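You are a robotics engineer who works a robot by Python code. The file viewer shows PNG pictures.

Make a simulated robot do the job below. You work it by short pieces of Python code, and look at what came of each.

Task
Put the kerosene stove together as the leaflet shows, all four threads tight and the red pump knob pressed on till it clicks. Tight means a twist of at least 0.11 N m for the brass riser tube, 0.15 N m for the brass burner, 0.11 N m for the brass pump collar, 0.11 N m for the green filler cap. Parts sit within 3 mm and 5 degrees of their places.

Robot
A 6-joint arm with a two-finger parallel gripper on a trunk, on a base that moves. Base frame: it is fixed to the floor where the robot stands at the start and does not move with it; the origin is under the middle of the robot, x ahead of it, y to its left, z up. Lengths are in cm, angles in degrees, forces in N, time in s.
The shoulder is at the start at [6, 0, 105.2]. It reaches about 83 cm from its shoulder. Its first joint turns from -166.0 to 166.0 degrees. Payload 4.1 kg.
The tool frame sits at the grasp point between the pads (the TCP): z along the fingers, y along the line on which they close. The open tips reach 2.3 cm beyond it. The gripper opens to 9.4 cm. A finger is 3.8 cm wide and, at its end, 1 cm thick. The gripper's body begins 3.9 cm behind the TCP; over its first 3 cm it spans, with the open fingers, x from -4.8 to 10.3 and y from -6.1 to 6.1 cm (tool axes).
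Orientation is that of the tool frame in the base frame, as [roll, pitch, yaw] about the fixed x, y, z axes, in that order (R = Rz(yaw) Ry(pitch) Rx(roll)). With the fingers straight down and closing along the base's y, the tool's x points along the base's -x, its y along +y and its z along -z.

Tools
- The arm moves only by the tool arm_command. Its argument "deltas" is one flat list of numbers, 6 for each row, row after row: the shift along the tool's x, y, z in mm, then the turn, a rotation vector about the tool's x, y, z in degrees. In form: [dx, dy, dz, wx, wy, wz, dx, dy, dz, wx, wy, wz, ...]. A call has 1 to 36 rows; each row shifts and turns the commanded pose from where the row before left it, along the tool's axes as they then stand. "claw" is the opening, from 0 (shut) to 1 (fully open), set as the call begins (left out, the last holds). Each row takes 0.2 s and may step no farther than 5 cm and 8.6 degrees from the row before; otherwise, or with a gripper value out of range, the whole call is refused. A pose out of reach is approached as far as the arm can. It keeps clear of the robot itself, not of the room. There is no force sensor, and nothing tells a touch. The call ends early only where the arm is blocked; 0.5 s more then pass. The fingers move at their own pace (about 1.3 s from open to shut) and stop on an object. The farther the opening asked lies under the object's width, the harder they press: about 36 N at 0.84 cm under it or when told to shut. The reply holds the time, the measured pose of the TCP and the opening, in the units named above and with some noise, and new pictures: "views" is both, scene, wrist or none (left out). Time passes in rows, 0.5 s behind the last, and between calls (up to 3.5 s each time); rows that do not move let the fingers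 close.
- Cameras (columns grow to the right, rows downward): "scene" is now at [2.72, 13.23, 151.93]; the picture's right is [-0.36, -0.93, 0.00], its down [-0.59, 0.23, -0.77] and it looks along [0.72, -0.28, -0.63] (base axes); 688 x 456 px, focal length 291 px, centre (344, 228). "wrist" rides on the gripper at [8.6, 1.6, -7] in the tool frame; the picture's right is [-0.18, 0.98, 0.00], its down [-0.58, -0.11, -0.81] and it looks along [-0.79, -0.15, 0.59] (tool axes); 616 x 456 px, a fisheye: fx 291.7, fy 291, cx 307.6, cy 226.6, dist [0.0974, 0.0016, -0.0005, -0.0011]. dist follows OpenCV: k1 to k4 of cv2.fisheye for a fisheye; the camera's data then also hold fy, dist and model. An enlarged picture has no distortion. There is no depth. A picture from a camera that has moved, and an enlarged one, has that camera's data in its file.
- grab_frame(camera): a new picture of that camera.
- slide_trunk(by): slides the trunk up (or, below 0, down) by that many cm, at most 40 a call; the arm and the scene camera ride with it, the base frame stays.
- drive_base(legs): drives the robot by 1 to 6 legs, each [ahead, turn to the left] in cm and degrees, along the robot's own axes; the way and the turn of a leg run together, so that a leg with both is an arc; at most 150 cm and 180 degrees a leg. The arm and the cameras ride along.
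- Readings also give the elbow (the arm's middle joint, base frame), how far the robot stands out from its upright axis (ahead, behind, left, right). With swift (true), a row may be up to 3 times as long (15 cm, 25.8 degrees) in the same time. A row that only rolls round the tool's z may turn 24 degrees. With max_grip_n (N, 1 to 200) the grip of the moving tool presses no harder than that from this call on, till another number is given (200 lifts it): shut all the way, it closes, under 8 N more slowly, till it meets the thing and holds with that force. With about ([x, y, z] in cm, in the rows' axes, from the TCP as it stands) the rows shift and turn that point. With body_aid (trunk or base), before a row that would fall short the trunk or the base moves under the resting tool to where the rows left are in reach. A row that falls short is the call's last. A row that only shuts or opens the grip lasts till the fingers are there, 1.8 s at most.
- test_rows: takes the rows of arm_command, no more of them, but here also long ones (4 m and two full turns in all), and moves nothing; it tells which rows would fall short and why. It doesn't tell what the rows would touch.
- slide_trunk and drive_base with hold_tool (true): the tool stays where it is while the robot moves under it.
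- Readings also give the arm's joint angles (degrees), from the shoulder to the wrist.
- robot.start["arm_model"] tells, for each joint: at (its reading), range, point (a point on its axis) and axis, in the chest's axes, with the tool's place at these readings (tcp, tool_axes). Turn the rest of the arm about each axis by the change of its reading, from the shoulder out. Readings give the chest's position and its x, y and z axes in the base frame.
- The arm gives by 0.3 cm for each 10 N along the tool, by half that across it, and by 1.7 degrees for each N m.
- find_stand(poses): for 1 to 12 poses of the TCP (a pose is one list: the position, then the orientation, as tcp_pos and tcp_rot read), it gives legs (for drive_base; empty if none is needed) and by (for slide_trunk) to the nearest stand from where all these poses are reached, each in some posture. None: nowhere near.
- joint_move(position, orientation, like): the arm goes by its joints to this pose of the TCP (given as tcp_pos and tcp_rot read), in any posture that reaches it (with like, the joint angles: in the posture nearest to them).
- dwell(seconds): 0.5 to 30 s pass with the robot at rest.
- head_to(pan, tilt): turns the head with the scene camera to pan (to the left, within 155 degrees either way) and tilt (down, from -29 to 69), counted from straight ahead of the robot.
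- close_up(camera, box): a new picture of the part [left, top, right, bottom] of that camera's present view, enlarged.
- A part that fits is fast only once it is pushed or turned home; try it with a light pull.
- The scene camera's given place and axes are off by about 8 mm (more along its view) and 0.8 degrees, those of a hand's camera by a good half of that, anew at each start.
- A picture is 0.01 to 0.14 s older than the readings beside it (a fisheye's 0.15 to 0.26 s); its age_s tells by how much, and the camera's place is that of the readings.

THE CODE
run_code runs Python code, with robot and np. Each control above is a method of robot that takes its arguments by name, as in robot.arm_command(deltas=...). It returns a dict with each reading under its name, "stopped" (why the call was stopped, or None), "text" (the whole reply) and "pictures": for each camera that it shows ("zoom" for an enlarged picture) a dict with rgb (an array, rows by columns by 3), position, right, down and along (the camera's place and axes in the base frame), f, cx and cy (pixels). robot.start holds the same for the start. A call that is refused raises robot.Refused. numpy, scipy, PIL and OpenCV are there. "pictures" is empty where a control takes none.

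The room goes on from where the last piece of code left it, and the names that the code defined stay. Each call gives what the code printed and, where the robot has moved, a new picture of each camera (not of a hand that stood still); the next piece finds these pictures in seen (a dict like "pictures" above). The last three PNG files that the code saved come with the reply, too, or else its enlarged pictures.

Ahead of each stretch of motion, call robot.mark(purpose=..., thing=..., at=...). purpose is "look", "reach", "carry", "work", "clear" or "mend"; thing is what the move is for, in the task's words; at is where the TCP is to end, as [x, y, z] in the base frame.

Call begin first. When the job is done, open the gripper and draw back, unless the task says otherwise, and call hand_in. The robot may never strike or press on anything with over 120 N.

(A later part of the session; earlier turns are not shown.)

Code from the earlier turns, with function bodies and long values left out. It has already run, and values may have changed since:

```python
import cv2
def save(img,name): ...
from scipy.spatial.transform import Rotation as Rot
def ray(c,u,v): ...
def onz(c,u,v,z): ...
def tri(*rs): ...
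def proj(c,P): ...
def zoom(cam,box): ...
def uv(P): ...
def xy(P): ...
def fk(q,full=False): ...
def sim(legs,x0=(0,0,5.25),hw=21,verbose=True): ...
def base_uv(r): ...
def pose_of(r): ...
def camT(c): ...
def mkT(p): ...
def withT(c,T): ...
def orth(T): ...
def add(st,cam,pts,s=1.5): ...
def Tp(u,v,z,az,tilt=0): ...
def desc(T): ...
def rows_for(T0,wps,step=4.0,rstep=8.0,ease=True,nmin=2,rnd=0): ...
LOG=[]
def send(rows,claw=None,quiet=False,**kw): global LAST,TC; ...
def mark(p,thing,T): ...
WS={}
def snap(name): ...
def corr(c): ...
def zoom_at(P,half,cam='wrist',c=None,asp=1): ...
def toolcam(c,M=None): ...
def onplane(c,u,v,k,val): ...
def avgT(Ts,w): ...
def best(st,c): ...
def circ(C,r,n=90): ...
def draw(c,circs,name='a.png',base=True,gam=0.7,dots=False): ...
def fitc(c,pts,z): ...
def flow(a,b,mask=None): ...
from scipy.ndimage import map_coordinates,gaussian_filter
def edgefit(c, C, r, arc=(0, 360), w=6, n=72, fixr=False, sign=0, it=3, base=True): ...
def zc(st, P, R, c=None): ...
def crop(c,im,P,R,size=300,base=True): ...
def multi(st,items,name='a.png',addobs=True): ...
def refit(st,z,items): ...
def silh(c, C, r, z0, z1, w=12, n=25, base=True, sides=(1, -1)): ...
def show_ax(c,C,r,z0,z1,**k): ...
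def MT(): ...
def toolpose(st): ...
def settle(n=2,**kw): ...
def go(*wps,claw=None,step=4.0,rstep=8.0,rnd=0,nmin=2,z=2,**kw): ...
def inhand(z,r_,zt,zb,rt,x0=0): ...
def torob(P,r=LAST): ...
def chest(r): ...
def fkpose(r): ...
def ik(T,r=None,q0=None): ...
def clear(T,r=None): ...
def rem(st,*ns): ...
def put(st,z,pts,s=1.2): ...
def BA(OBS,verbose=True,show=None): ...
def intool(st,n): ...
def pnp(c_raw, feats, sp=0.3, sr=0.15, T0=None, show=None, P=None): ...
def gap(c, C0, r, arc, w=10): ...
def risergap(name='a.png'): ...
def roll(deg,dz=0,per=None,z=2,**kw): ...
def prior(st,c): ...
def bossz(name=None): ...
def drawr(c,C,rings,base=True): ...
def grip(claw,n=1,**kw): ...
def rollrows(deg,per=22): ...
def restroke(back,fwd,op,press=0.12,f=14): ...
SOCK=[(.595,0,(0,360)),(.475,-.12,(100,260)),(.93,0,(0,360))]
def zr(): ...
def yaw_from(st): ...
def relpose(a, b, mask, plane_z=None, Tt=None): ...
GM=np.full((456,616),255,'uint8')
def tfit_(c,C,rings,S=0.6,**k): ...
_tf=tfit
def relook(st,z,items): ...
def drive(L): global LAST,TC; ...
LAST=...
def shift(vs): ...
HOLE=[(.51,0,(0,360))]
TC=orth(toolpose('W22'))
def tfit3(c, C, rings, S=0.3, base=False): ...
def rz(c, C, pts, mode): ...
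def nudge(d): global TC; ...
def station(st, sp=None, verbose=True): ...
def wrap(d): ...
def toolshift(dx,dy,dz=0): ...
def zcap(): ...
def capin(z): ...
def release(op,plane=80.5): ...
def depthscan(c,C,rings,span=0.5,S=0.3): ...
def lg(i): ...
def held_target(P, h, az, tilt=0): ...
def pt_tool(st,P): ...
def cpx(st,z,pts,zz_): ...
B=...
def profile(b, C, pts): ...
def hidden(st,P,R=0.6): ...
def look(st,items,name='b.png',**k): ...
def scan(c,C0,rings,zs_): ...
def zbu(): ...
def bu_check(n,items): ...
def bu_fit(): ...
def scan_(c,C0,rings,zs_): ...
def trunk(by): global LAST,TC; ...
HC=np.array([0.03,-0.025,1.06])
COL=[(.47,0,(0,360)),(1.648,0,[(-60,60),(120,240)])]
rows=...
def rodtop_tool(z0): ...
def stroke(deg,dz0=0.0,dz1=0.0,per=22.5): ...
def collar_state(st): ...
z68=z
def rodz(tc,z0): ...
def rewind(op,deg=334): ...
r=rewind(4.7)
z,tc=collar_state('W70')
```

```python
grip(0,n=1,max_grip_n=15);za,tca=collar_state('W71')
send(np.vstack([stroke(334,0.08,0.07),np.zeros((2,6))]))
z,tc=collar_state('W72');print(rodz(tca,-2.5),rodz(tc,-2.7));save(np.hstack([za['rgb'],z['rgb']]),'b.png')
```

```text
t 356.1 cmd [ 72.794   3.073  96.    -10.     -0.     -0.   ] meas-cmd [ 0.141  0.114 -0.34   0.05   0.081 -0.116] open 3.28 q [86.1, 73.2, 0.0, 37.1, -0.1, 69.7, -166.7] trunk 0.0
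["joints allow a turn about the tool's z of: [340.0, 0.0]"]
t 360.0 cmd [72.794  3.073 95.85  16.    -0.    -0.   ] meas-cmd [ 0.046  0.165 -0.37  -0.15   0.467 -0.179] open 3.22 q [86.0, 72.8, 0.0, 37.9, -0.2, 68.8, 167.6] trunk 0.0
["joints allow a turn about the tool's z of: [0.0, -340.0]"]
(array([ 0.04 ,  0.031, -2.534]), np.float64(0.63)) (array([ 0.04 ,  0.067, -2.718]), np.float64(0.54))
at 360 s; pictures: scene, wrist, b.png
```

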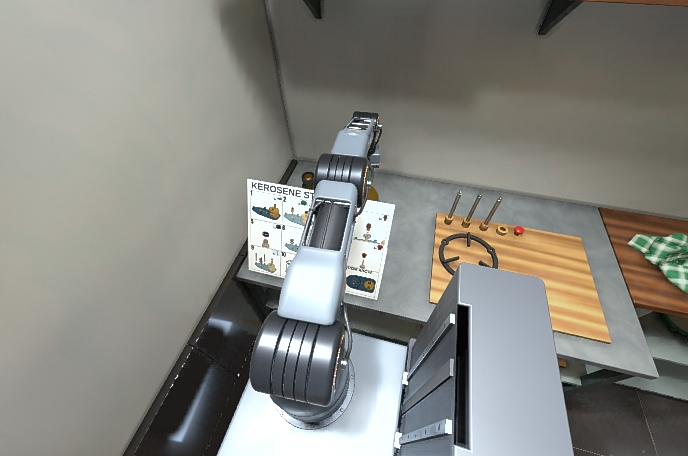

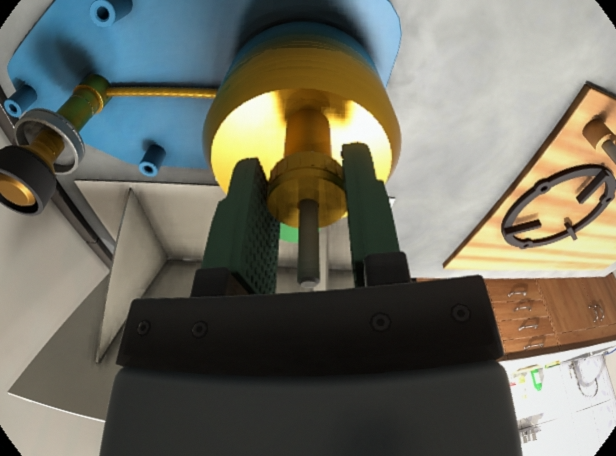

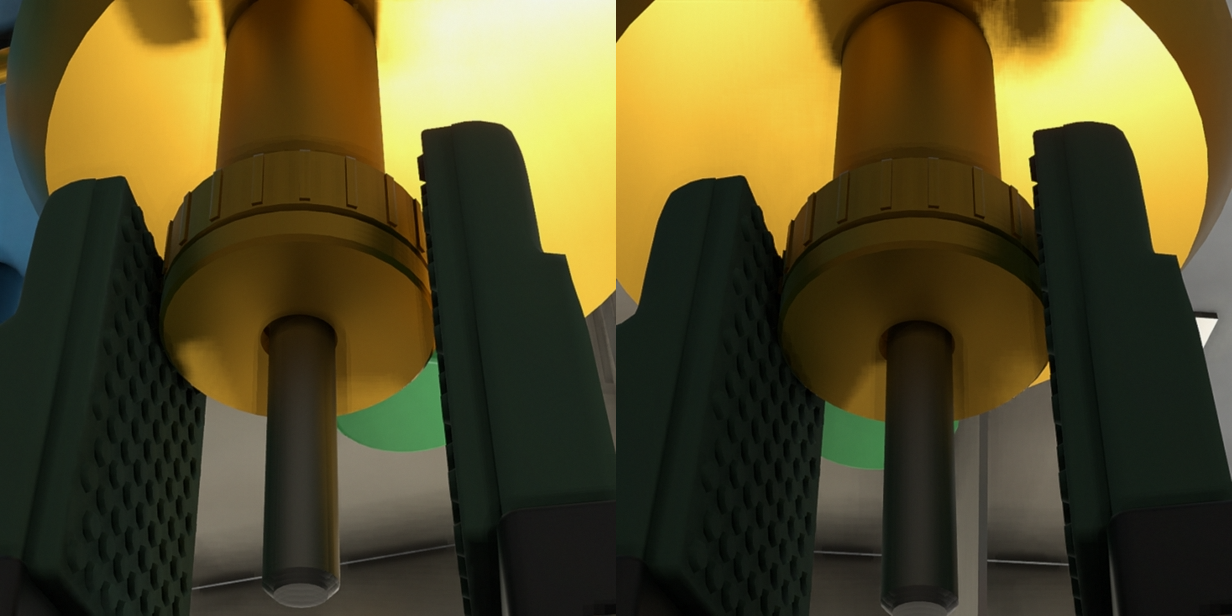

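```python
def colfit(tc,z0):
    out=[]
    for zz in np.arange(z0-.2,z0+.21,.05):
        o=tc['position'];C0=np.array([0.04,0,z0]);C=o+(C0-o)*(zz-o[2])/(z0-o[2])
        C,sc,_=_tf(tc,C,[(1.648,0,[(-65,65),(115,160),(200,245)]),(.47,0,(-120,120))],0.2,base=False);out.append((sc,C))
    return max(out,key=lambda x:x[0])
for name,t_,rz in (('68',toolcam(z68),-2.2),('71',tca,-2.5),('72',tc,-2.7)):
    sc,C=colfit(t_,0.95);R_,s2=rodz(t_,rz);o=t_['position'];R2=o+(R_-o)*(C[0]-o[0])/(R_[0]-o[0]);print(name,C,round(sc,2),R2,'rod above collar',C[2]-R2[2])
release(4.7)
zb,tcb=collar_state('W73');save(np.hstack([z['rgb'],zb['rgb']]),'b.png')
```

```text
68 [ 0.064 -0.024  1.05 ] 1.02 [ 0.064  0.006 -2.192] rod above collar 3.241973471955818
71 [-0.039 -0.021  0.9  ] 1.05 [-0.039  0.016 -2.495] rod above collar 3.3951711572824
72 [-0.14  -0.021  0.9  ] 0.93 [-0.14   0.033 -2.633] rod above collar 3.533447593639126
t 361.0 cmd [72.794  3.073 95.85  16.    -0.    -0.   ] meas-cmd [-0.043 -0.074 -0.44  -0.25   0.466 -0.18 ] open 4.72 q [86.1, 72.4, 0.0, 38.8, -0.2, 68.3, 167.6] trunk 0.0
["joints allow a turn about the tool's z of: [0.0, -340.0]"]
spring-back: joint 0.0 tcp yaw 0.1 picture (array([-0.215,  0.03 ,  0.027, -0.013,  0.044,  0.509]), 150, np.float64(0.18780096333450302))
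at 361 s; pictures: scene, wrist, b.png
```

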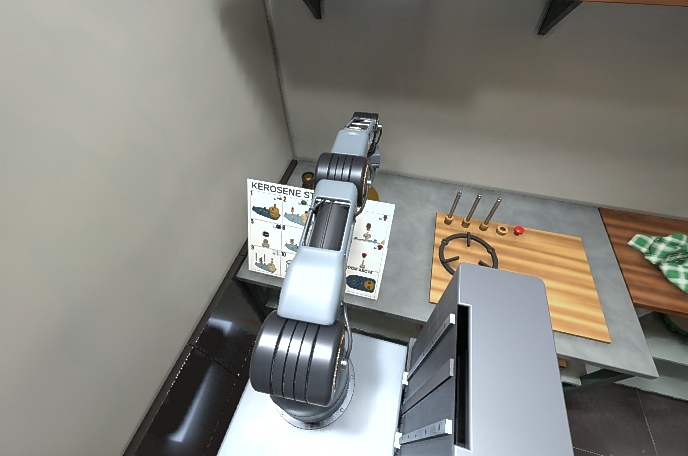

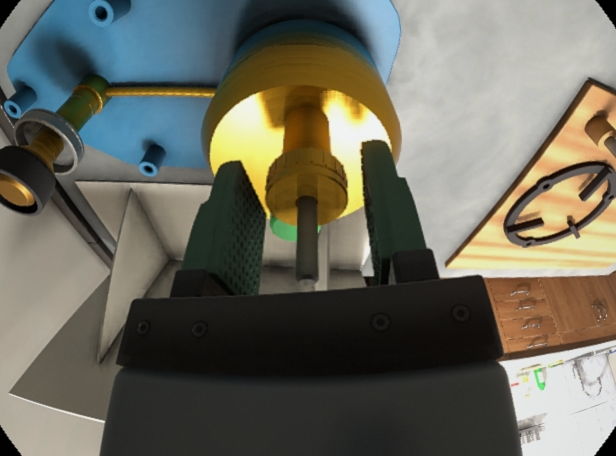

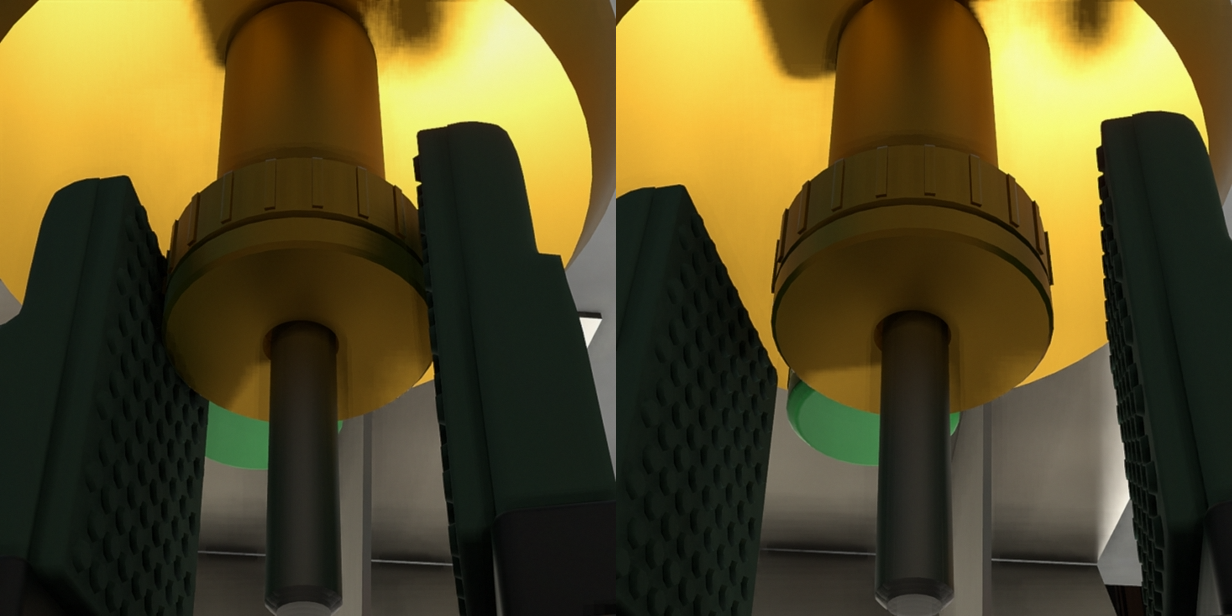

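```python
for a,b in (('W69','W72'),('W69','W73'),('W72','W73'),('W68','W70'),('W70','W71')):
    print(a,b,relpose(WS[a]['cam'],WS[b]['cam'],GM,80.5,WS[a]['TC']))
for k in ('W68','W69','W70','W71','W72','W73'): print(k,WS[k]['cam']['age_s'],WS[k]['r']['tcp_rot'],WS[k]['r']['joint angles'],WS[k]['r']['opening'])
# earlier threads: readings around their final releases
for T_,r in LOG:
    if r['time_s']>100 and r['time_s']<290 and 1.5<r['opening']<6: print(r['time_s'],desc(T_)[2:4].round(1),r['tcp_rot'][2],round(float(wrap(desc(pose_of(r))-desc(T_))[3]),2),r['joint angles'][6],r['opening'])
```

```text
W69 W72 (array([ 0.171, -0.022,  0.28 , -0.067,  0.322,  0.205]), 150, np.float64(0.18030428247162433))
W69 W73 (array([-0.032,  0.001,  0.304, -0.093,  0.362,  0.72 ]), 150, np.float64(0.22464125347667618))
W72 W73 (array([-0.214,  0.028,  0.027, -0.016,  0.043,  0.509]), 150, np.float64(0.17671582699696842))
W68 W70 (array([-0.278,  0.039,  0.373,  0.2  ,  1.812,  4.039]), 150, np.float64(4.509517550059854))
W70 W71 (array([ 0.05 ,  0.004, -0.201,  0.13 ,  0.23 , -4.326]), 146, np.float64(1.6754652630196887))
W68 0.229 [180.0, -0.2, -15.0] [86.1, 72.5, 0.0, 38.0, -0.1, 69.4, -166.9] 3.37
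W69 0.237 [179.7, 0.1, 10.4] [86.0, 73.0, 0.0, 37.2, -0.3, 69.8, 167.7] 3.37
W70 0.231 [179.9, -0.2, -15.0] [86.1, 72.9, 0.0, 37.6, -0.1, 69.3, -166.9] 4.77
W71 0.217 [179.9, -0.1, -15.2] [86.1, 73.2, 0.0, 37.1, -0.1, 69.7, -166.7] 3.28
W72 0.226 [179.7, -0.4, 10.6] [86.0, 72.8, 0.0, 37.9, -0.2, 68.8, 167.6] 3.22
W73 0.228 [179.7, -0.4, 10.5] [86.1, 72.4, 0.0, 38.8, -0.2, 68.3, 167.6] 4.72
102.3 [  86.6 -114. ] -119.2 0.05 -51.0 3.57
103.8 [  86.6 -114. ] -119.4 -0.15 -50.7 2.45
106.2 [ 86.6 176. ] 170.9 0.15 18.9 2.43
107.5 [ 86.6 161. ] 155.9 0.15 33.9 2.43
108.6 [ 86.6 151. ] 146.2 0.45 43.5 2.38
110.4 [ 86.6 151. ] 145.8 0.05 44.0 4.63
126.1 [  81.9 -120. ] -125.2 0.05 -74.5 5.41
126.8 [  81.8 -120. ] -125.3 -0.05 -74.6 5.41
129.0 [  81.8 -120. ] -125.4 -0.15 -75.2 3.26
131.7 [ 102. -100.] -105.1 0.15 -72.2 3.26
137.5 [96.8  8. ] 2.6 -0.15 -162.6 3.26
139.0 [93.5  8. ] 2.6 -0.15 -162.5 3.26
140.7 [92.1  8. ] 2.6 -0.15 -162.6 3.26
143.4 [  92.1 -162. ] -167.0 0.25 7.1 3.26
146.1 [92. 37.] 31.9 0.15 168.2 3.26
150.6 [92. 13.] 8.2 0.45 -168.1 4.37
152.4 [91.9 13. ] 7.6 -0.15 -167.6 3.28
155.1 [  91.9 -162. ] -167.6 -0.35 7.7 3.28
158.0 [91.9 37. ] 31.4 -0.35 168.6 3.28
162.5 [91.9 13. ] 8.2 0.45 -168.0 4.4
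164.2 [91.8 13. ] 7.8 0.05 -167.5 3.33
167.2 [  91.8 -162. ] -167.6 -0.35 7.6 3.33
170.4 [91.7 37. ] 31.5 -0.25 168.5 3.33
173.8 [  91.7 -123. ] -128.1 0.15 -31.7 4.44
175.4 [  91.7 -123. ] -128.1 0.15 -31.7 3.28
178.3 [ 91.7 145. ] 140.1 0.35 59.9 3.32
179.5 [ 91.7 145. ] 139.5 -0.25 60.4 5.01
184.0 [ 88.5 180. ] 174.8 0.05 -33.7 5.01
188.8 [  81.7 -140. ] -145.3 -0.05 -73.9 5.43
192.1 [102. -90.] -95.5 -0.25 -81.3 5.43
196.1 [ 93.9 -92. ] -97.5 -0.25 -75.2 5.43
197.7 [ 91.6 -92. ] -97.4 -0.15 -75.4 5.41
199.4 [ 90.7 -92. ] -97.4 -0.15 -75.5 5.41
201.1 [ 89.5 -92. ] -97.4 -0.15 -75.4 5.45
213.9 [  87.5 -135. ] -140.0 0.25 -76.1 5.44
215.5 [  85.1 -128. ] -133.2 0.05 -83.2 5.44
216.3 [  84.9 -128. ] -133.2 0.05 -83.1 5.44
218.5 [  84.9 -128. ] -133.2 0.05 -83.1 3.0
221.6 [104. -75.] -80.0 0.25 -97.8 3.0
227.2 [98.4 -6. ] -11.2 0.05 -161.3 3.0
228.6 [96.7 -1. ] -6.2 0.05 -166.3 3.0
230.3 [93.9 -1. ] -6.2 0.05 -166.3 3.0
232.0 [92.8 -1. ] -6.2 0.05 -166.2 3.02
236.8 [92.7 24. ] 18.8 0.05 168.7 3.05
241.6 [92.8  1. ] -3.8 0.45 -168.6 4.74
242.0 [92.9  1. ] -3.9 0.35 -168.6 4.74
243.4 [92.9  1. ] -3.9 0.35 -168.6 3.04
248.1 [92.8 23. ] 17.8 0.05 169.7 3.03
252.6 [92.8  1. ] -3.9 0.35 -168.6 4.42
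254.3 [92.8  1. ] -4.4 -0.15 -168.2 3.03
259.0 [92.6 23. ] 17.7 -0.05 169.9 3.03
263.0 [ 92.6 -87. ] -92.3 -0.05 -80.3 4.44
264.2 [ 92.6 -87. ] -92.3 -0.05 -80.4 3.04
267.2 [  92.6 -167. ] -172.0 0.25 -0.6 3.01
268.5 [ 92.6 181. ] 176.0 0.25 11.3 3.03
269.8 [ 92.6 173. ] 168.3 0.55 19.0 2.99
284.5 [ 82.3 182. ] 176.6 -0.15 -9.4 4.62
288.4 [ 102. -172.] -177.6 -0.35 3.1 4.62
at 361 s; pictures: none, as the robot has not moved
```

```python
send(np.vstack([stroke(-334),np.zeros((1,6))]),quiet=True)
grip(0,n=2,max_grip_n=15);za,tca=collar_state('W74')
send(np.vstack([stroke(334,0.07,0.07),np.zeros((2,6))]))
z,tc=collar_state('W75');save(np.hstack([za['rgb'],z['rgb']]),'b.png')
def adv(t_,rz):
    sc,C=colfit(t_,0.95);R_,s2=rodz(t_,rz);o=t_['position'];R2=o+(R_-o)*(C[0]-o[0])/(R_[0]-o[0]);print(C,round(sc,2),R2,s2,'rod above collar',round(C[2]-R2[2],3))
adv(tca,-2.65);adv(tc,-2.8)
print(relpose(WS['W69']['cam'],WS['W75']['cam'],GM,80.5,WS['W69']['TC']))
```

```text
["joints allow a turn about the tool's z of: [340.0, 0.0]"]
t 366.8 cmd [ 72.794   3.073  95.85  -10.     -0.     -0.   ] meas-cmd [-0.164  0.257 -0.47  -0.15   0.162 -0.232] open 3.32 q [86.0, 72.5, 0.0, 38.7, -0.3, 68.5, -166.5] trunk 0.0
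["joints allow a turn about the tool's z of: [340.0, 0.0]"]
t 370.7 cmd [72.794  3.073 95.71  16.    -0.    -0.   ] meas-cmd [ 0.068  0.137 -0.3   -0.45   0.193  0.054] open 3.21 q [86.1, 73.4, 0.0, 37.2, 0.0, 69.2, 167.7] trunk 0.0
["joints allow a turn about the tool's z of: [0.0, -340.0]"]
[ 0.137 -0.015  0.8  ] 1.03 [ 0.137  0.028 -2.713] 0.55 rod above collar 3.513
[-0.197 -0.043  0.95 ] 0.75 [-0.197 -0.133 -2.372] 0.36 rod above collar 3.322
(array([ 0.241, -0.114,  0.477,  0.07 , -0.189,  0.102]), 150, np.float64(0.43688884575954035))
at 371 s; pictures: scene, wrist, b.png
```

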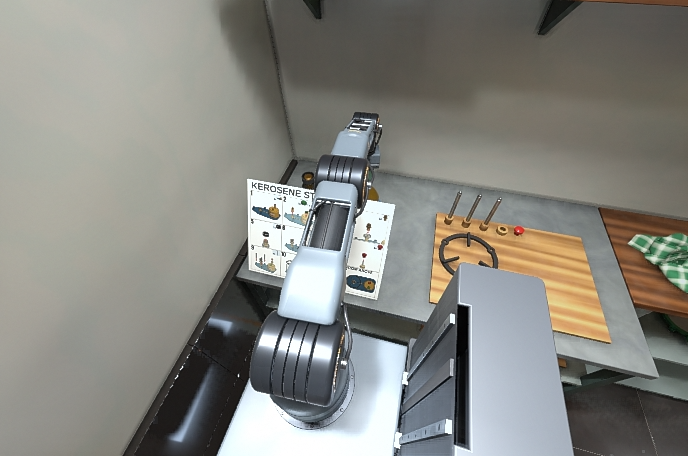

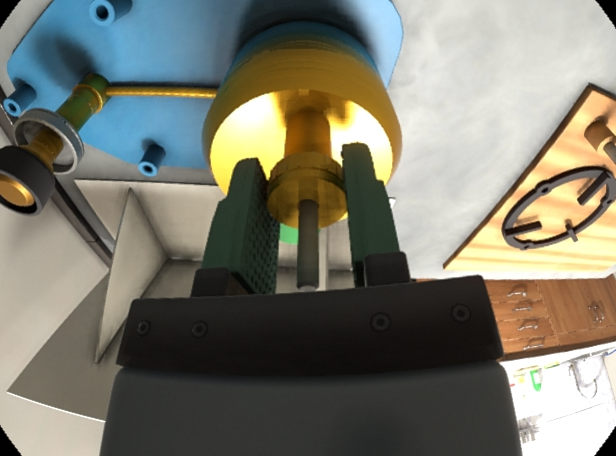

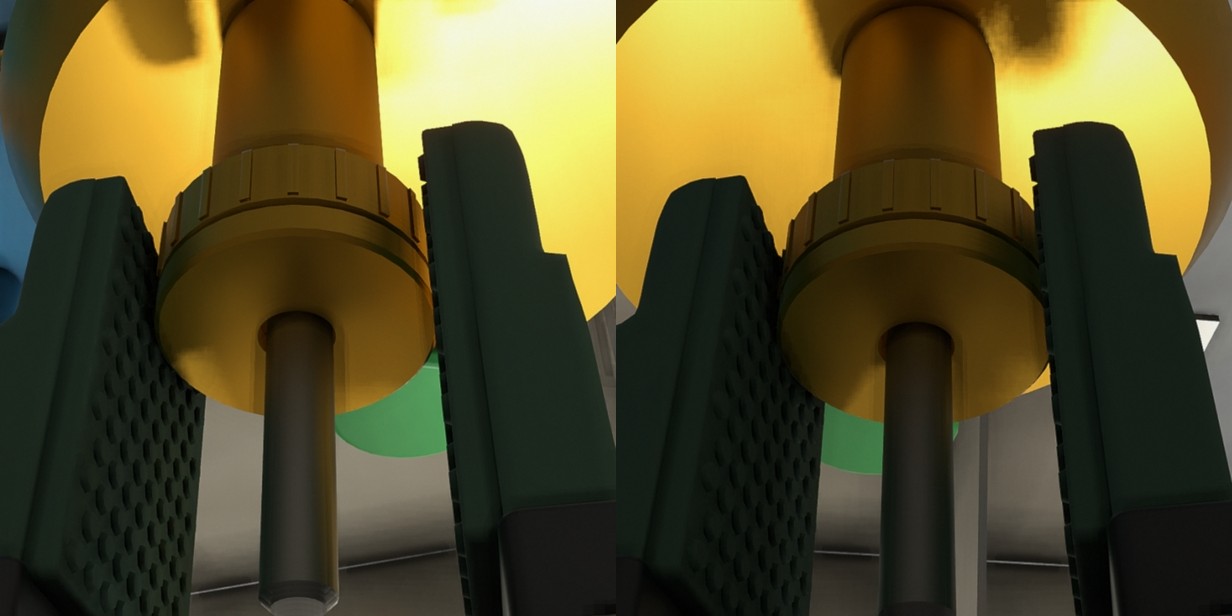

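```python
print(relpose(WS['W72']['cam'],WS['W75']['cam'],GM,80.5,WS['W72']['TC']))
def colh(st):
    tc=toolcam(WS[st]['cam'])
    out=[]
    for zz in np.arange(0.7,1.2,.05):
        o=tc['position'];C0=np.array([0.0,0,0.92]);C=o+(C0-o)*(zz-o[2])/(0.92-o[2])
        C,sc,_=_tf(tc,C,[(1.648,0,[(-65,65),(115,160),(200,245)]),(.47,0,(-120,120)),(1.68,1.42,(-40,40))],0.25,base=False);out.append((sc,C))
    sc,C=max(out,key=lambda x:x[0])
    return C,sc
for st in ('W69','W72','W73','W75'): print(st,colh(st))
def up(st,box,k=7):
    im=WS[st]['cam']['rgb'][box[1]:box[3],box[0]:box[2]];return cv2.resize(im,None,fx=k,fy=k,interpolation=cv2.INTER_CUBIC)
im=np.hstack([up(s,[275,80,335,240],6) for s in ('W69','W72','W75')]);im=(255*(im/255.)**.7).astype('uint8')
for y in range(0,im.shape[0],60): im[y,::4]=[0,255,255]
save(im,'a.png')
```

```text
(array([ 0.042, -0.058,  0.205,  0.222, -0.341, -0.144]), 150, np.float64(0.26683759101163673))
W69 (array([ 0.099, -0.027,  1.   ]), np.float64(0.9853669009011938))
W72 (array([-0.103, -0.028,  0.9  ]), np.float64(1.016913446116463))
W73 (array([ 0.083, -0.059,  0.9  ]), np.float64(1.0033065912758006))
W75 (array([-0.077, -0.028,  0.85 ]), np.float64(0.9717374691440654))
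at 371 s; pictures: a.png
```

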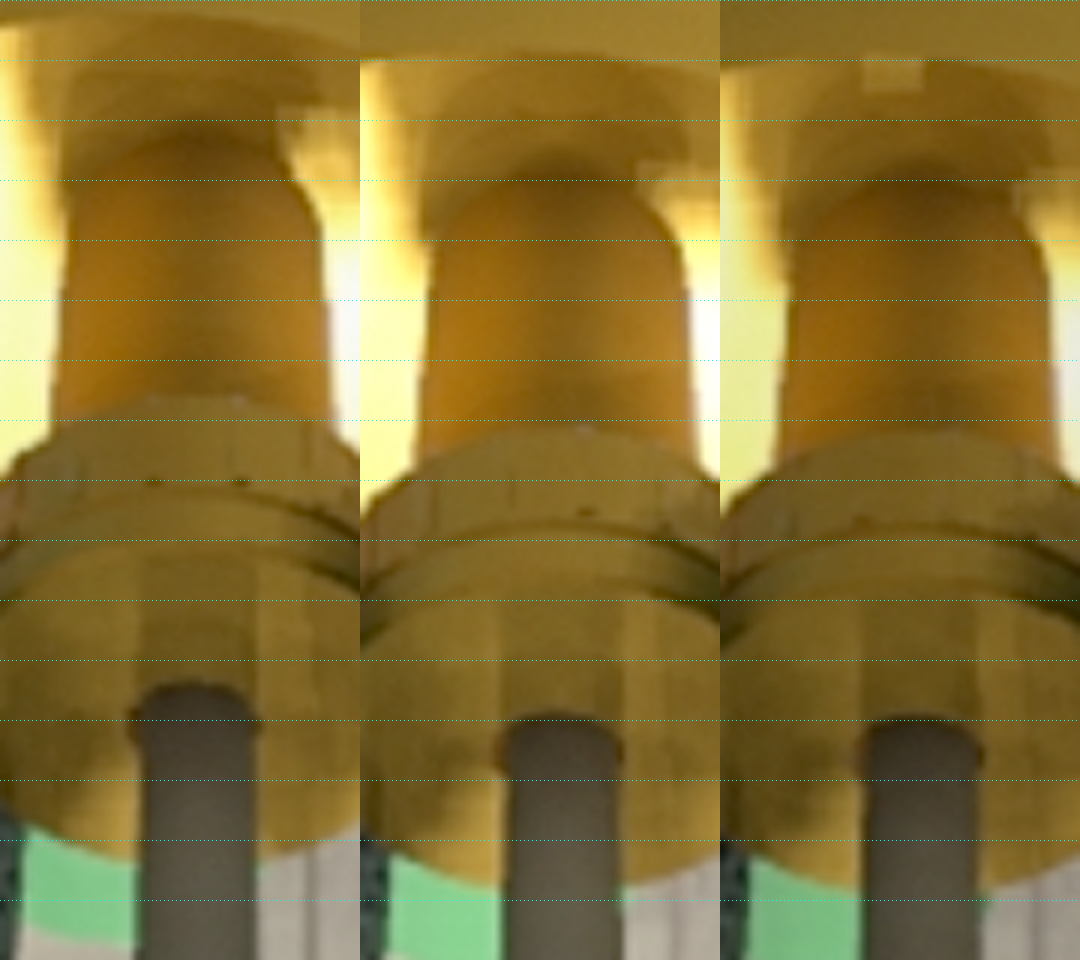

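```python
r=rewind(4.7,150)
grip(0,n=2,max_grip_n=20);za,tca=collar_state('W76')
send(np.vstack([stroke(70,0.02,0.0,per=18),np.zeros((2,6))]))
z,tc=collar_state('W77');save(np.hstack([za['rgb'],z['rgb']]),'b.png')
```

```text
["joints allow a turn about the tool's z of: [0.0, -340.0]"]
["joints allow a turn about the tool's z of: [150.0, -190.0]"]
t 375.7 cmd [ 72.794   3.073  95.71  166.     -0.     -0.   ] meas-cmd [-0.056  0.066 -0.46   0.05   0.17  -0.145] open 3.26 q [86.0, 73.4, 0.0, 37.2, -0.1, 69.3, 17.2] trunk 0.0
["joints allow a turn about the tool's z of: [150.0, -190.0]"]
t 377.7 cmd [72.794  3.073 95.69  96.    -0.    -0.   ] meas-cmd [-0.01  0.11 -0.44 -0.05 -0.    0.  ] open 3.21 q [86.1, 73.8, 0.0, 36.5, 0.0, 69.8, 87.4] trunk 0.0
["joints allow a turn about the tool's z of: [80.0, -260.0]"]
at 378 s; pictures: scene, wrist, b.png
```

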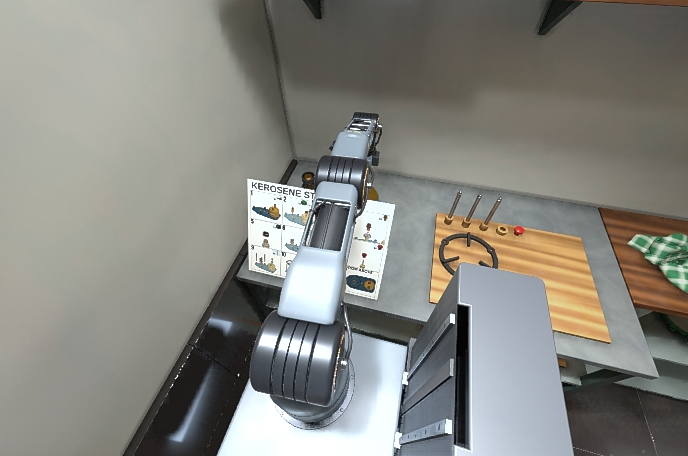

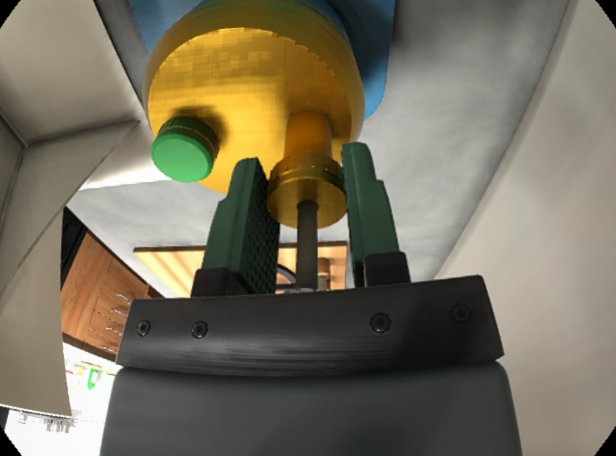

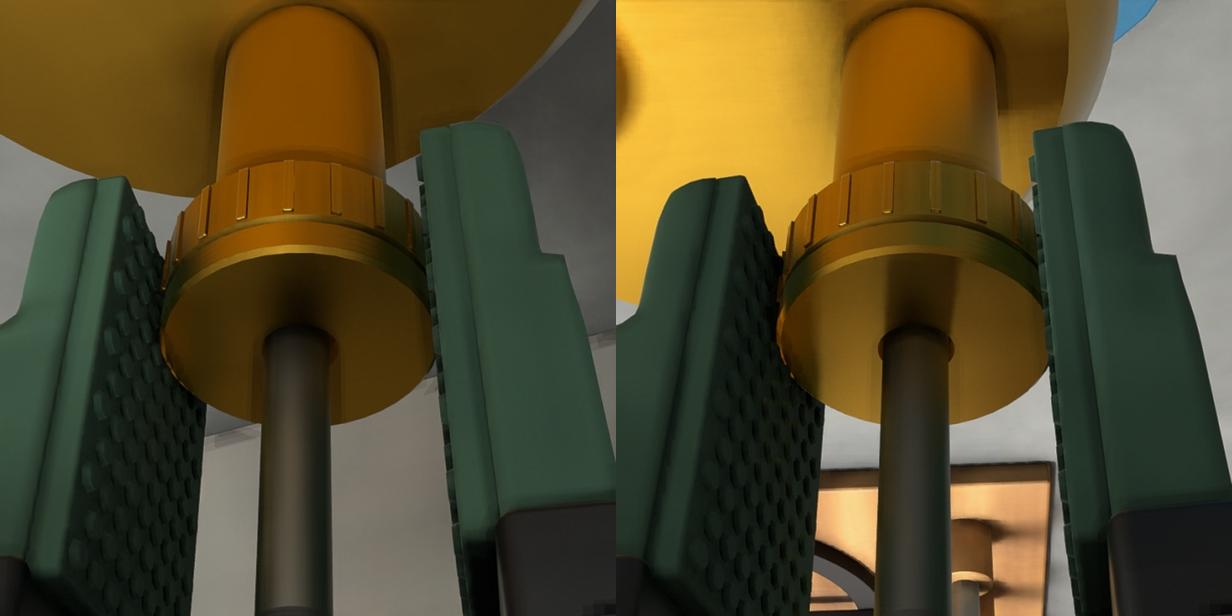

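```python
def ribs(tc,C):
    # azimuth (deg, tool frame) of the ribs facing the camera
    a=np.radians(np.arange(-45,60,0.25));img=np.sqrt(tc['rgb'].astype(float).sum(2))
    V=np.mean([map_coordinates(img,proj(tc,C+np.c_[1.72*np.cos(a),1.72*np.sin(a),0*a+dz]).T[::-1],order=1) for dz in np.linspace(0.65,1.25,12)],0)
    g=np.abs(np.gradient(V));g=g-g.mean();F=(g*np.exp(-1j*20*a)).sum();return round(float(np.degrees(-np.angle(F))/20),1),round(abs(F)/np.abs(g).sum(),2)
for t_ in (tca,tc): C=colfit(t_,0.85)[1];print(C,ribs(t_,C))
z77,tc77=z,tc
send(np.vstack([stroke(27,0,0,per=11),np.zeros((2,6))]))
z,tc=collar_state('W78');C=colfit(tc,0.85)[1];print(C,ribs(tc,C));save(np.hstack([z77['rgb'],z['rgb']]),'b.png')
```

```text
[-0.16  -0.035  0.85 ] (7.1, np.float64(0.52))
[-0.157 -0.029  0.85 ] (0.7, np.float64(0.53))
t 378.8 cmd [72.794  3.073 95.69  69.    -0.    -0.   ] meas-cmd [ 0.05   0.116 -0.44   0.65   0.129  0.059] open 3.27 q [86.1, 73.3, 0.0, 37.4, -0.1, 69.2, 113.6] trunk 0.0
["joints allow a turn about the tool's z of: [50.0, -280.0]"]
[-0.007 -0.026  0.85 ] (-6.7, np.float64(0.5))
at 379 s; pictures: scene, wrist, b.png
```

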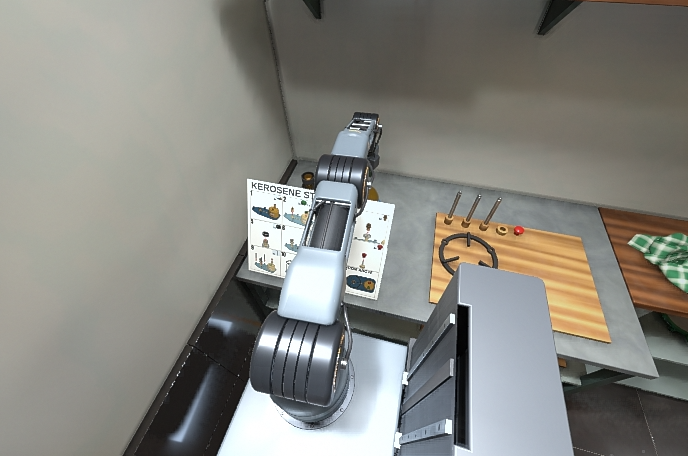

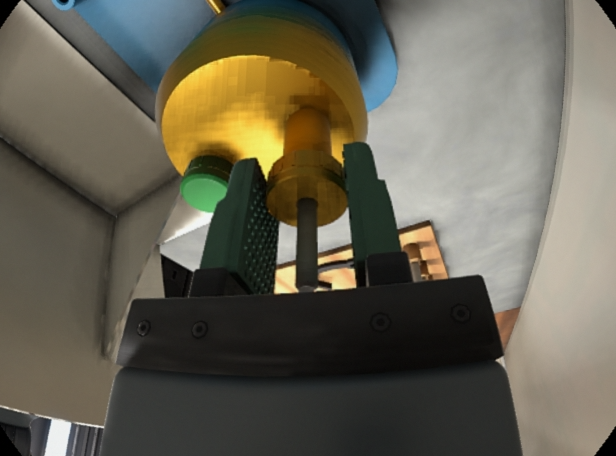

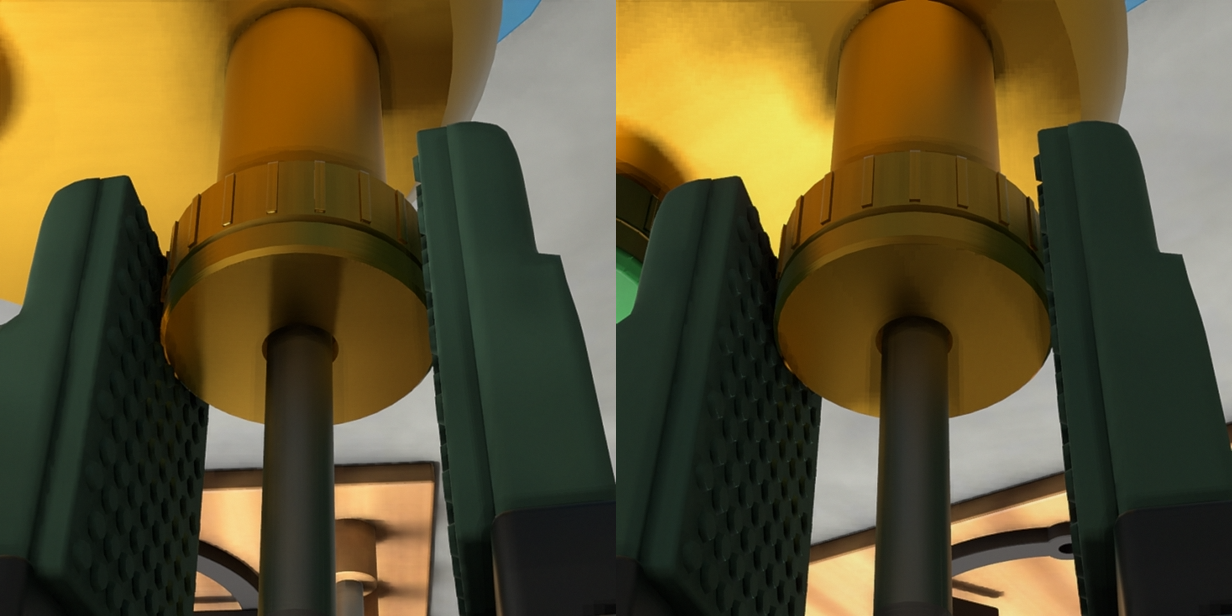

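```python
mark('clear','brass pump collar',Tp(72.0,1.5,104.5,69))
release(4.6)
z,tc=collar_state('W79');C=colfit(tc,0.85)[1];print(C,ribs(tc,C))
o=look('W79',[('sN',SOCK),('sF',SOCK),('hL',HOLE)],None)
save(z['rgb'],'b.png')
```

```text
t 380.6 cmd [72.794  3.073 95.69  69.    -0.    -0.   ] meas-cmd [-0.165  0.166 -0.25   0.05   0.129  0.058] open 4.58 q [86.0, 73.1, 0.0, 37.7, -0.1, 69.2, 114.4] trunk 0.0
["joints allow a turn about the tool's z of: [50.0, -280.0]"]
spring-back: joint 0.8 tcp yaw 0.6 picture (array([ 0.029, -0.026, -0.054,  0.012, -0.085,  1.297]), 60, np.float64(0.45033417976036105))
[-0.058 -0.012  0.95 ] (-8.1, np.float64(0.53))
sN out of view
sF out of view
hL [ 62.825 -27.623  80.131] moved [-0.098  0.084] score 1.67
at 381 s; pictures: scene, wrist, b.png
```

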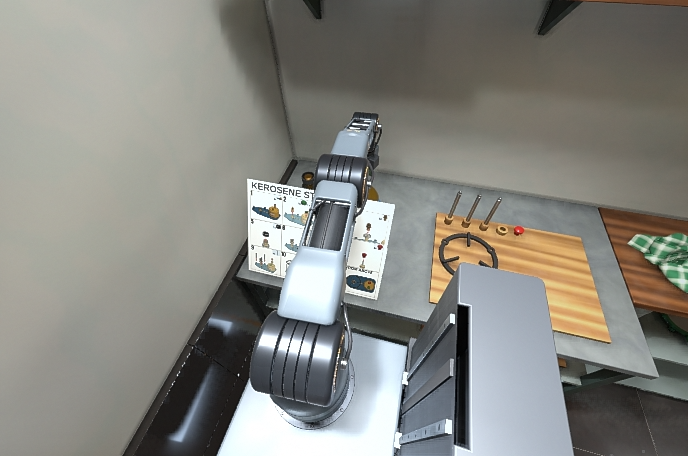

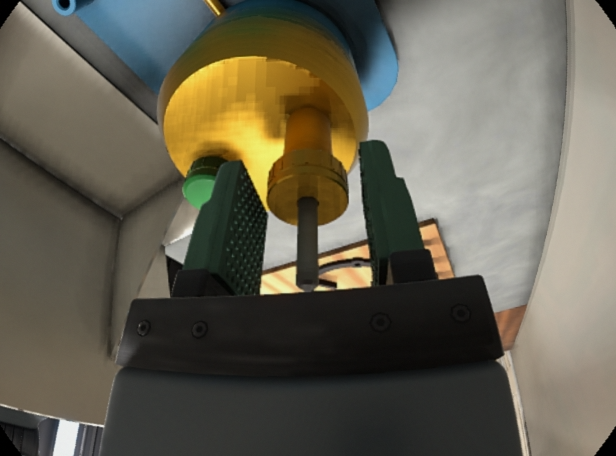

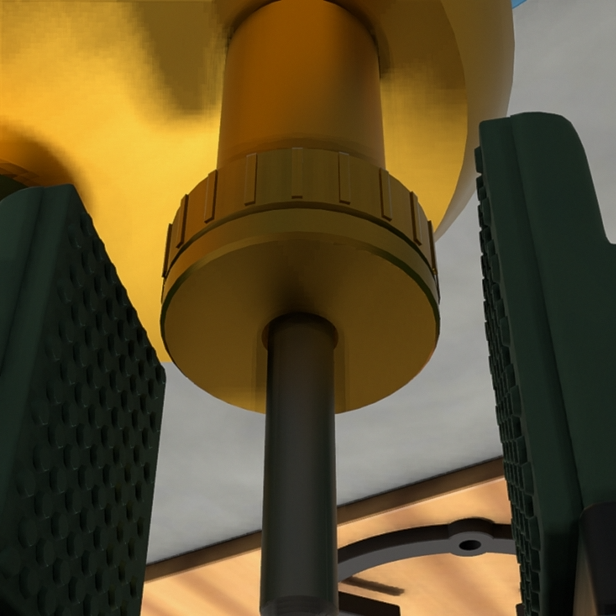

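```python
T=Tp(72.6,0.5,105,178,-10)
print(clear(T))
go(toolshift(0,0,-3.0),Tp(72.8,2.9,101.5,85,-1),Tp(72.7,1.8,104,130,-5),T,step=3,rnd=1,z=0)
mark('reach','red pump knob',Tp(72.3,-51.3,82.6,168,-10))
r=shift(-38.5)
for T in (Tp(72.3,-51.3,87,168,-10),Tp(72.3,-51.3,82.6,168,-10)): print(clear(T))
```

```text
(array([88., 55.,  0., 56., -1., 59.,  3.]), np.float64(0.0), 'forearm', np.float64(22.5), 'elbow', np.float64(26.3), 'upper', np.float64(30.8))
t 384.5 cmd [ 72.6     0.5   105.    178.      9.943  -0.347] meas-cmd [-0.074  0.028 -0.29   0.15   0.198  0.02 ] open 4.58 q [88.2, 54.9, 0.0, 56.6, -0.6, 58.5, 3.2] trunk 0.0
["joints allow a turn about the tool's z of: [160.0, -170.0]"]
legs [[-38.0, 0]] from 8.95 -6.5 89.5 to u 8.78
None base [  8.448 -44.835] [  8.726 -44.8  ] 89.65 89.51
TC [ 72.168 -37.521 105.    178.201   0.      0.   ] meas-TC [-0.008  0.067 -0.38   0.049 10.043 -0.307] [88.2, 55.0, 0.0, 56.5, -0.6, 58.5, 3.4]
chest z [0.0001, 0.0002, 1.0]
(array([101.,  77.,   0.,  45.,  -0.,  48.,   1.]), np.float64(0.0), 'forearm', np.float64(39.4), 'elbow', np.float64(39.4), 'upper', np.float64(40.5))
(array([101.,  85.,   0.,  38.,  -0.,  47.,   1.]), np.float64(0.0), 'forearm', np.float64(38.4), 'elbow', np.float64(38.3), 'upper', np.float64(39.2))
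at 387 s; pictures: scene, wrist
```

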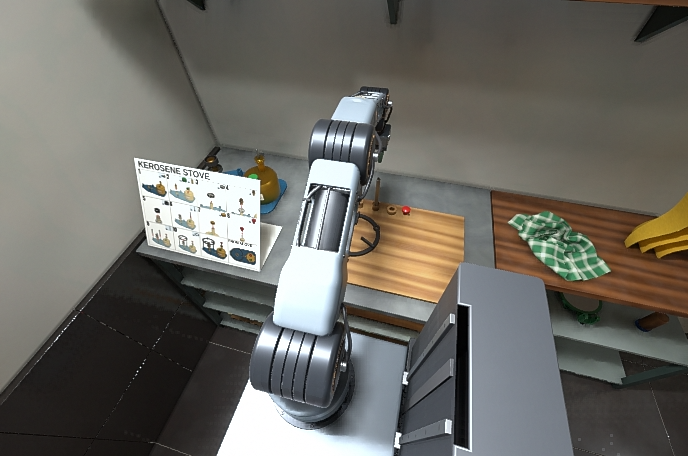

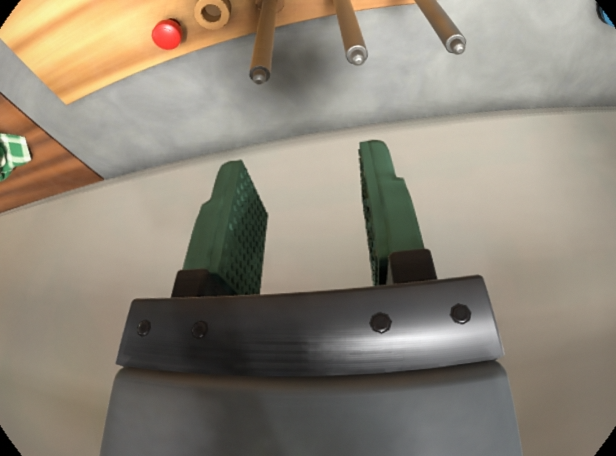

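```python
TC=Tp(72.168,-37.521,105,178.2,-10);print(desc(TC),wrap(desc(pose_of(LAST))-desc(TC)))
def drive(L):
    global TC,LAST
    r0=LAST;r=robot.drive_base(legs=L);bu=base_uv(r);print(r['stopped'],'base',bu[0],bu[2],round(bu[1],2),round(bu[3],2))
    P=chest(r)@np.linalg.inv(chest(r0))@TC
    A=avgT([P,pose_of(r),fkpose(r)],[1,1.5,1]);w=Rot.from_matrix(A[:3,:3]@TC[:3,:3].T).as_rotvec()
    T=TC.copy();T[:3,:3]=Rot.from_rotvec([0,0,w[2]]).as_matrix()@TC[:3,:3];T[:2,3]=A[:2,3]
    TC=T;LAST=r;print('TC',desc(TC),'meas-TC',wrap(desc(pose_of(r))-desc(TC)),r['joint angles'])
    return r
a=zoom('scene',[215,205,265,255]);b=zoom('scene',[140,212,205,262]);c=zoom('scene',[195,225,265,275])
save(a['rgb'],'a.png');save(b['rgb'],'b.png');save(c['rgb'],'c.png')
```

```text
[ 72.168 -37.521 105.    178.2     9.944  -0.313] [-0.008  0.067 -0.38   0.05   0.099  0.006]
at 387 s; pictures: a.png, b.png, c.png
```

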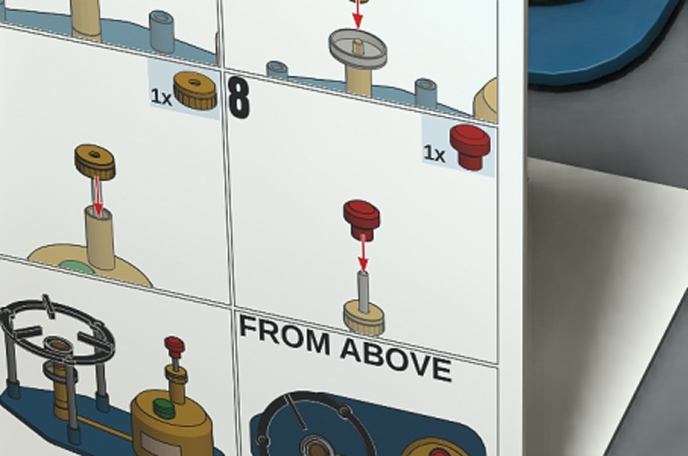

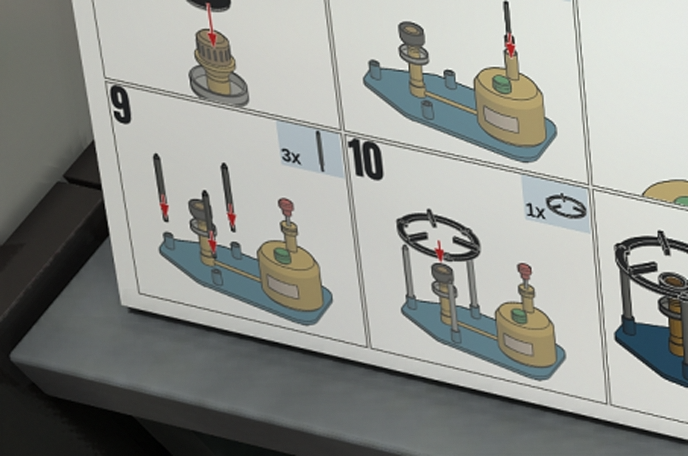

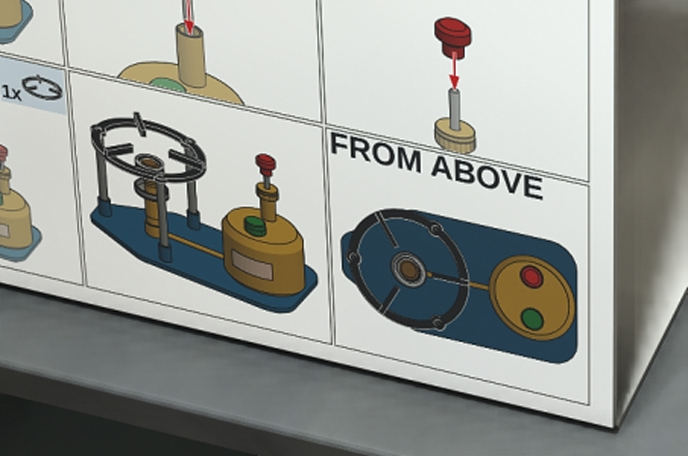

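```python
KP=uv(B['P']['knob']);print(KP)
TG=held_target([KP[0],KP[1],81.3],[0,0,1.25],168,-10);TG[2,3]+=0.3
T=TG@mkT([0,0,-4.2,0,0,0]);print(desc(TG),desc(T))
go(Tp(71.8,-47,101,172,-10),Tp(71.4,-51,93,168,-10),T,step=4.2,rnd=2,z=3,claw=4.8/9.4)
snap('W80')
o=look('W80',[('knob',[(1.5,0,(90,270))]),('rodh',[(1.76,0,(-100,100))])],'a.png');station('W80');print(intool('W80','knob'))
Zk80=zc('W80',KP-[0,0,0.8],2.6);save(Zk80['rgb'],'b.png')
```

```text
[ 72.532 -51.365  81.803]
[ 72.32  -51.32   82.831 168.      9.732  -2.069] [ 71.606 -51.168  86.967 168.      9.732  -2.069]
t 389.2 cmd [ 71.606 -51.168  86.967 168.      9.732  -2.069] meas-cmd [-0.115  0.005 -0.547  0.15  -0.112 -0.052] open 4.8 q [100.5, 76.0, 0.0, 48.5, -0.4, 45.6, 1.1] trunk 0.0
["joints allow a turn about the tool's z of: [170.0, -170.0]"]
knob [ 72.676 -51.496  81.803] moved [ 0.144 -0.131] score 1.02
rodh [ 72.383 -46.351  80.83 ] moved [ 0.124 -0.028] score 1.14
W80 tool-cmd [ 0.051  0.128 -0.526  0.157 -0.114  0.024] res {'knob': [1.1, -0.6], 'rodh': [-1.1, 0.2]}
[-0.113 -0.136  4.727]
at 389 s; pictures: scene, wrist, a.png, b.png
```

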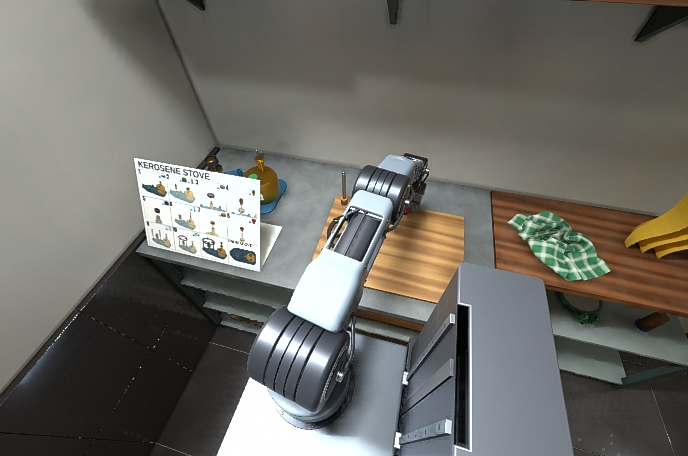

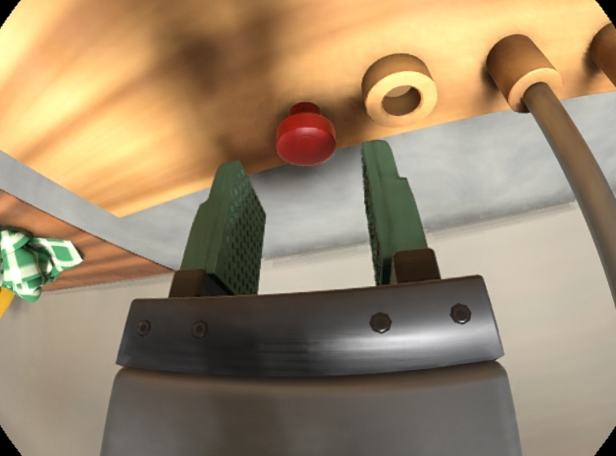

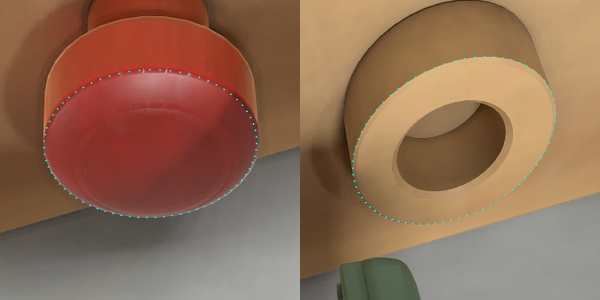

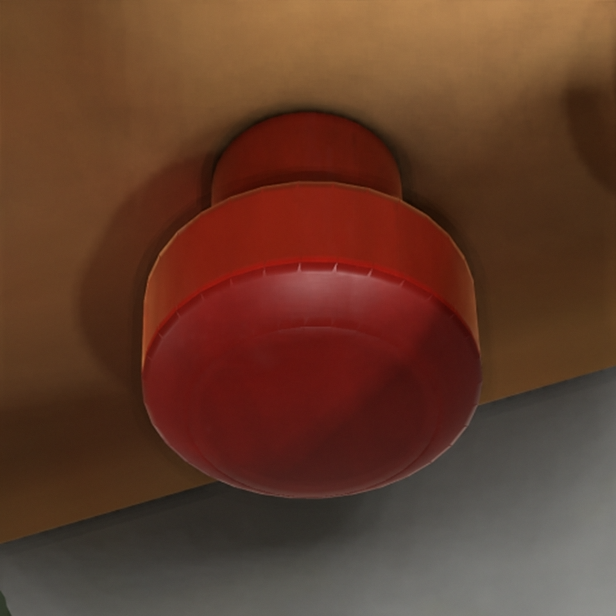

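```python
b=best('W80',Zk80)
Ck,rk,e,_=edgefit(b,KP,1.5,arc=[(-70,70),(100,260)],w=6);print(Ck,rk,e)
profile(b,Ck,{'stem bottom':[(216,163),(240,128),(305,111),(370,128),(398,162)],'head low':[(152,268),(200,210),(300,182),(400,200),(465,260)],'flat top':[(200,385),(240,342),(313,326),(400,348),(432,400)]})
print('holder in tool',intool('W80','rodh'))
h=pt_tool('W80',[Ck[0],Ck[1],81.3]);print(h)
dz=h[2]-1.25
go(toolshift(h[0],h[1]-0.12,1.5),toolshift(h[0],h[1]-0.12,dz),step=0.9,z=2,claw=3.8/9.4)
snap('W81');z=zoom('wrist',[245,110,425,250]);save(z['rgb'],'a.png')
```

```text
[ 72.53  -51.349  81.803] 1.5004560279483865 0.12153054884619077
stem bottom r 0.917 z 79.344 res 0.026
head low r 1.498 z 80.897 res 0.023
flat top r 1.457 z 80.351 res 0.735
holder in tool [1.336 4.742 5.46 ]
[-0.022 -0.121  5.222]
t 391.1 cmd [ 72.252 -51.552  83.059 168.      9.732  -2.069] meas-cmd [ 0.014  0.048 -0.269  0.15  -0.208 -0.032] open 3.78 q [100.7, 84.4, 0.0, 38.7, -0.3, 47.1, 0.8] trunk 0.0
["joints allow a turn about the tool's z of: [170.0, -170.0]"]
at 391 s; pictures: scene, wrist, a.png
```

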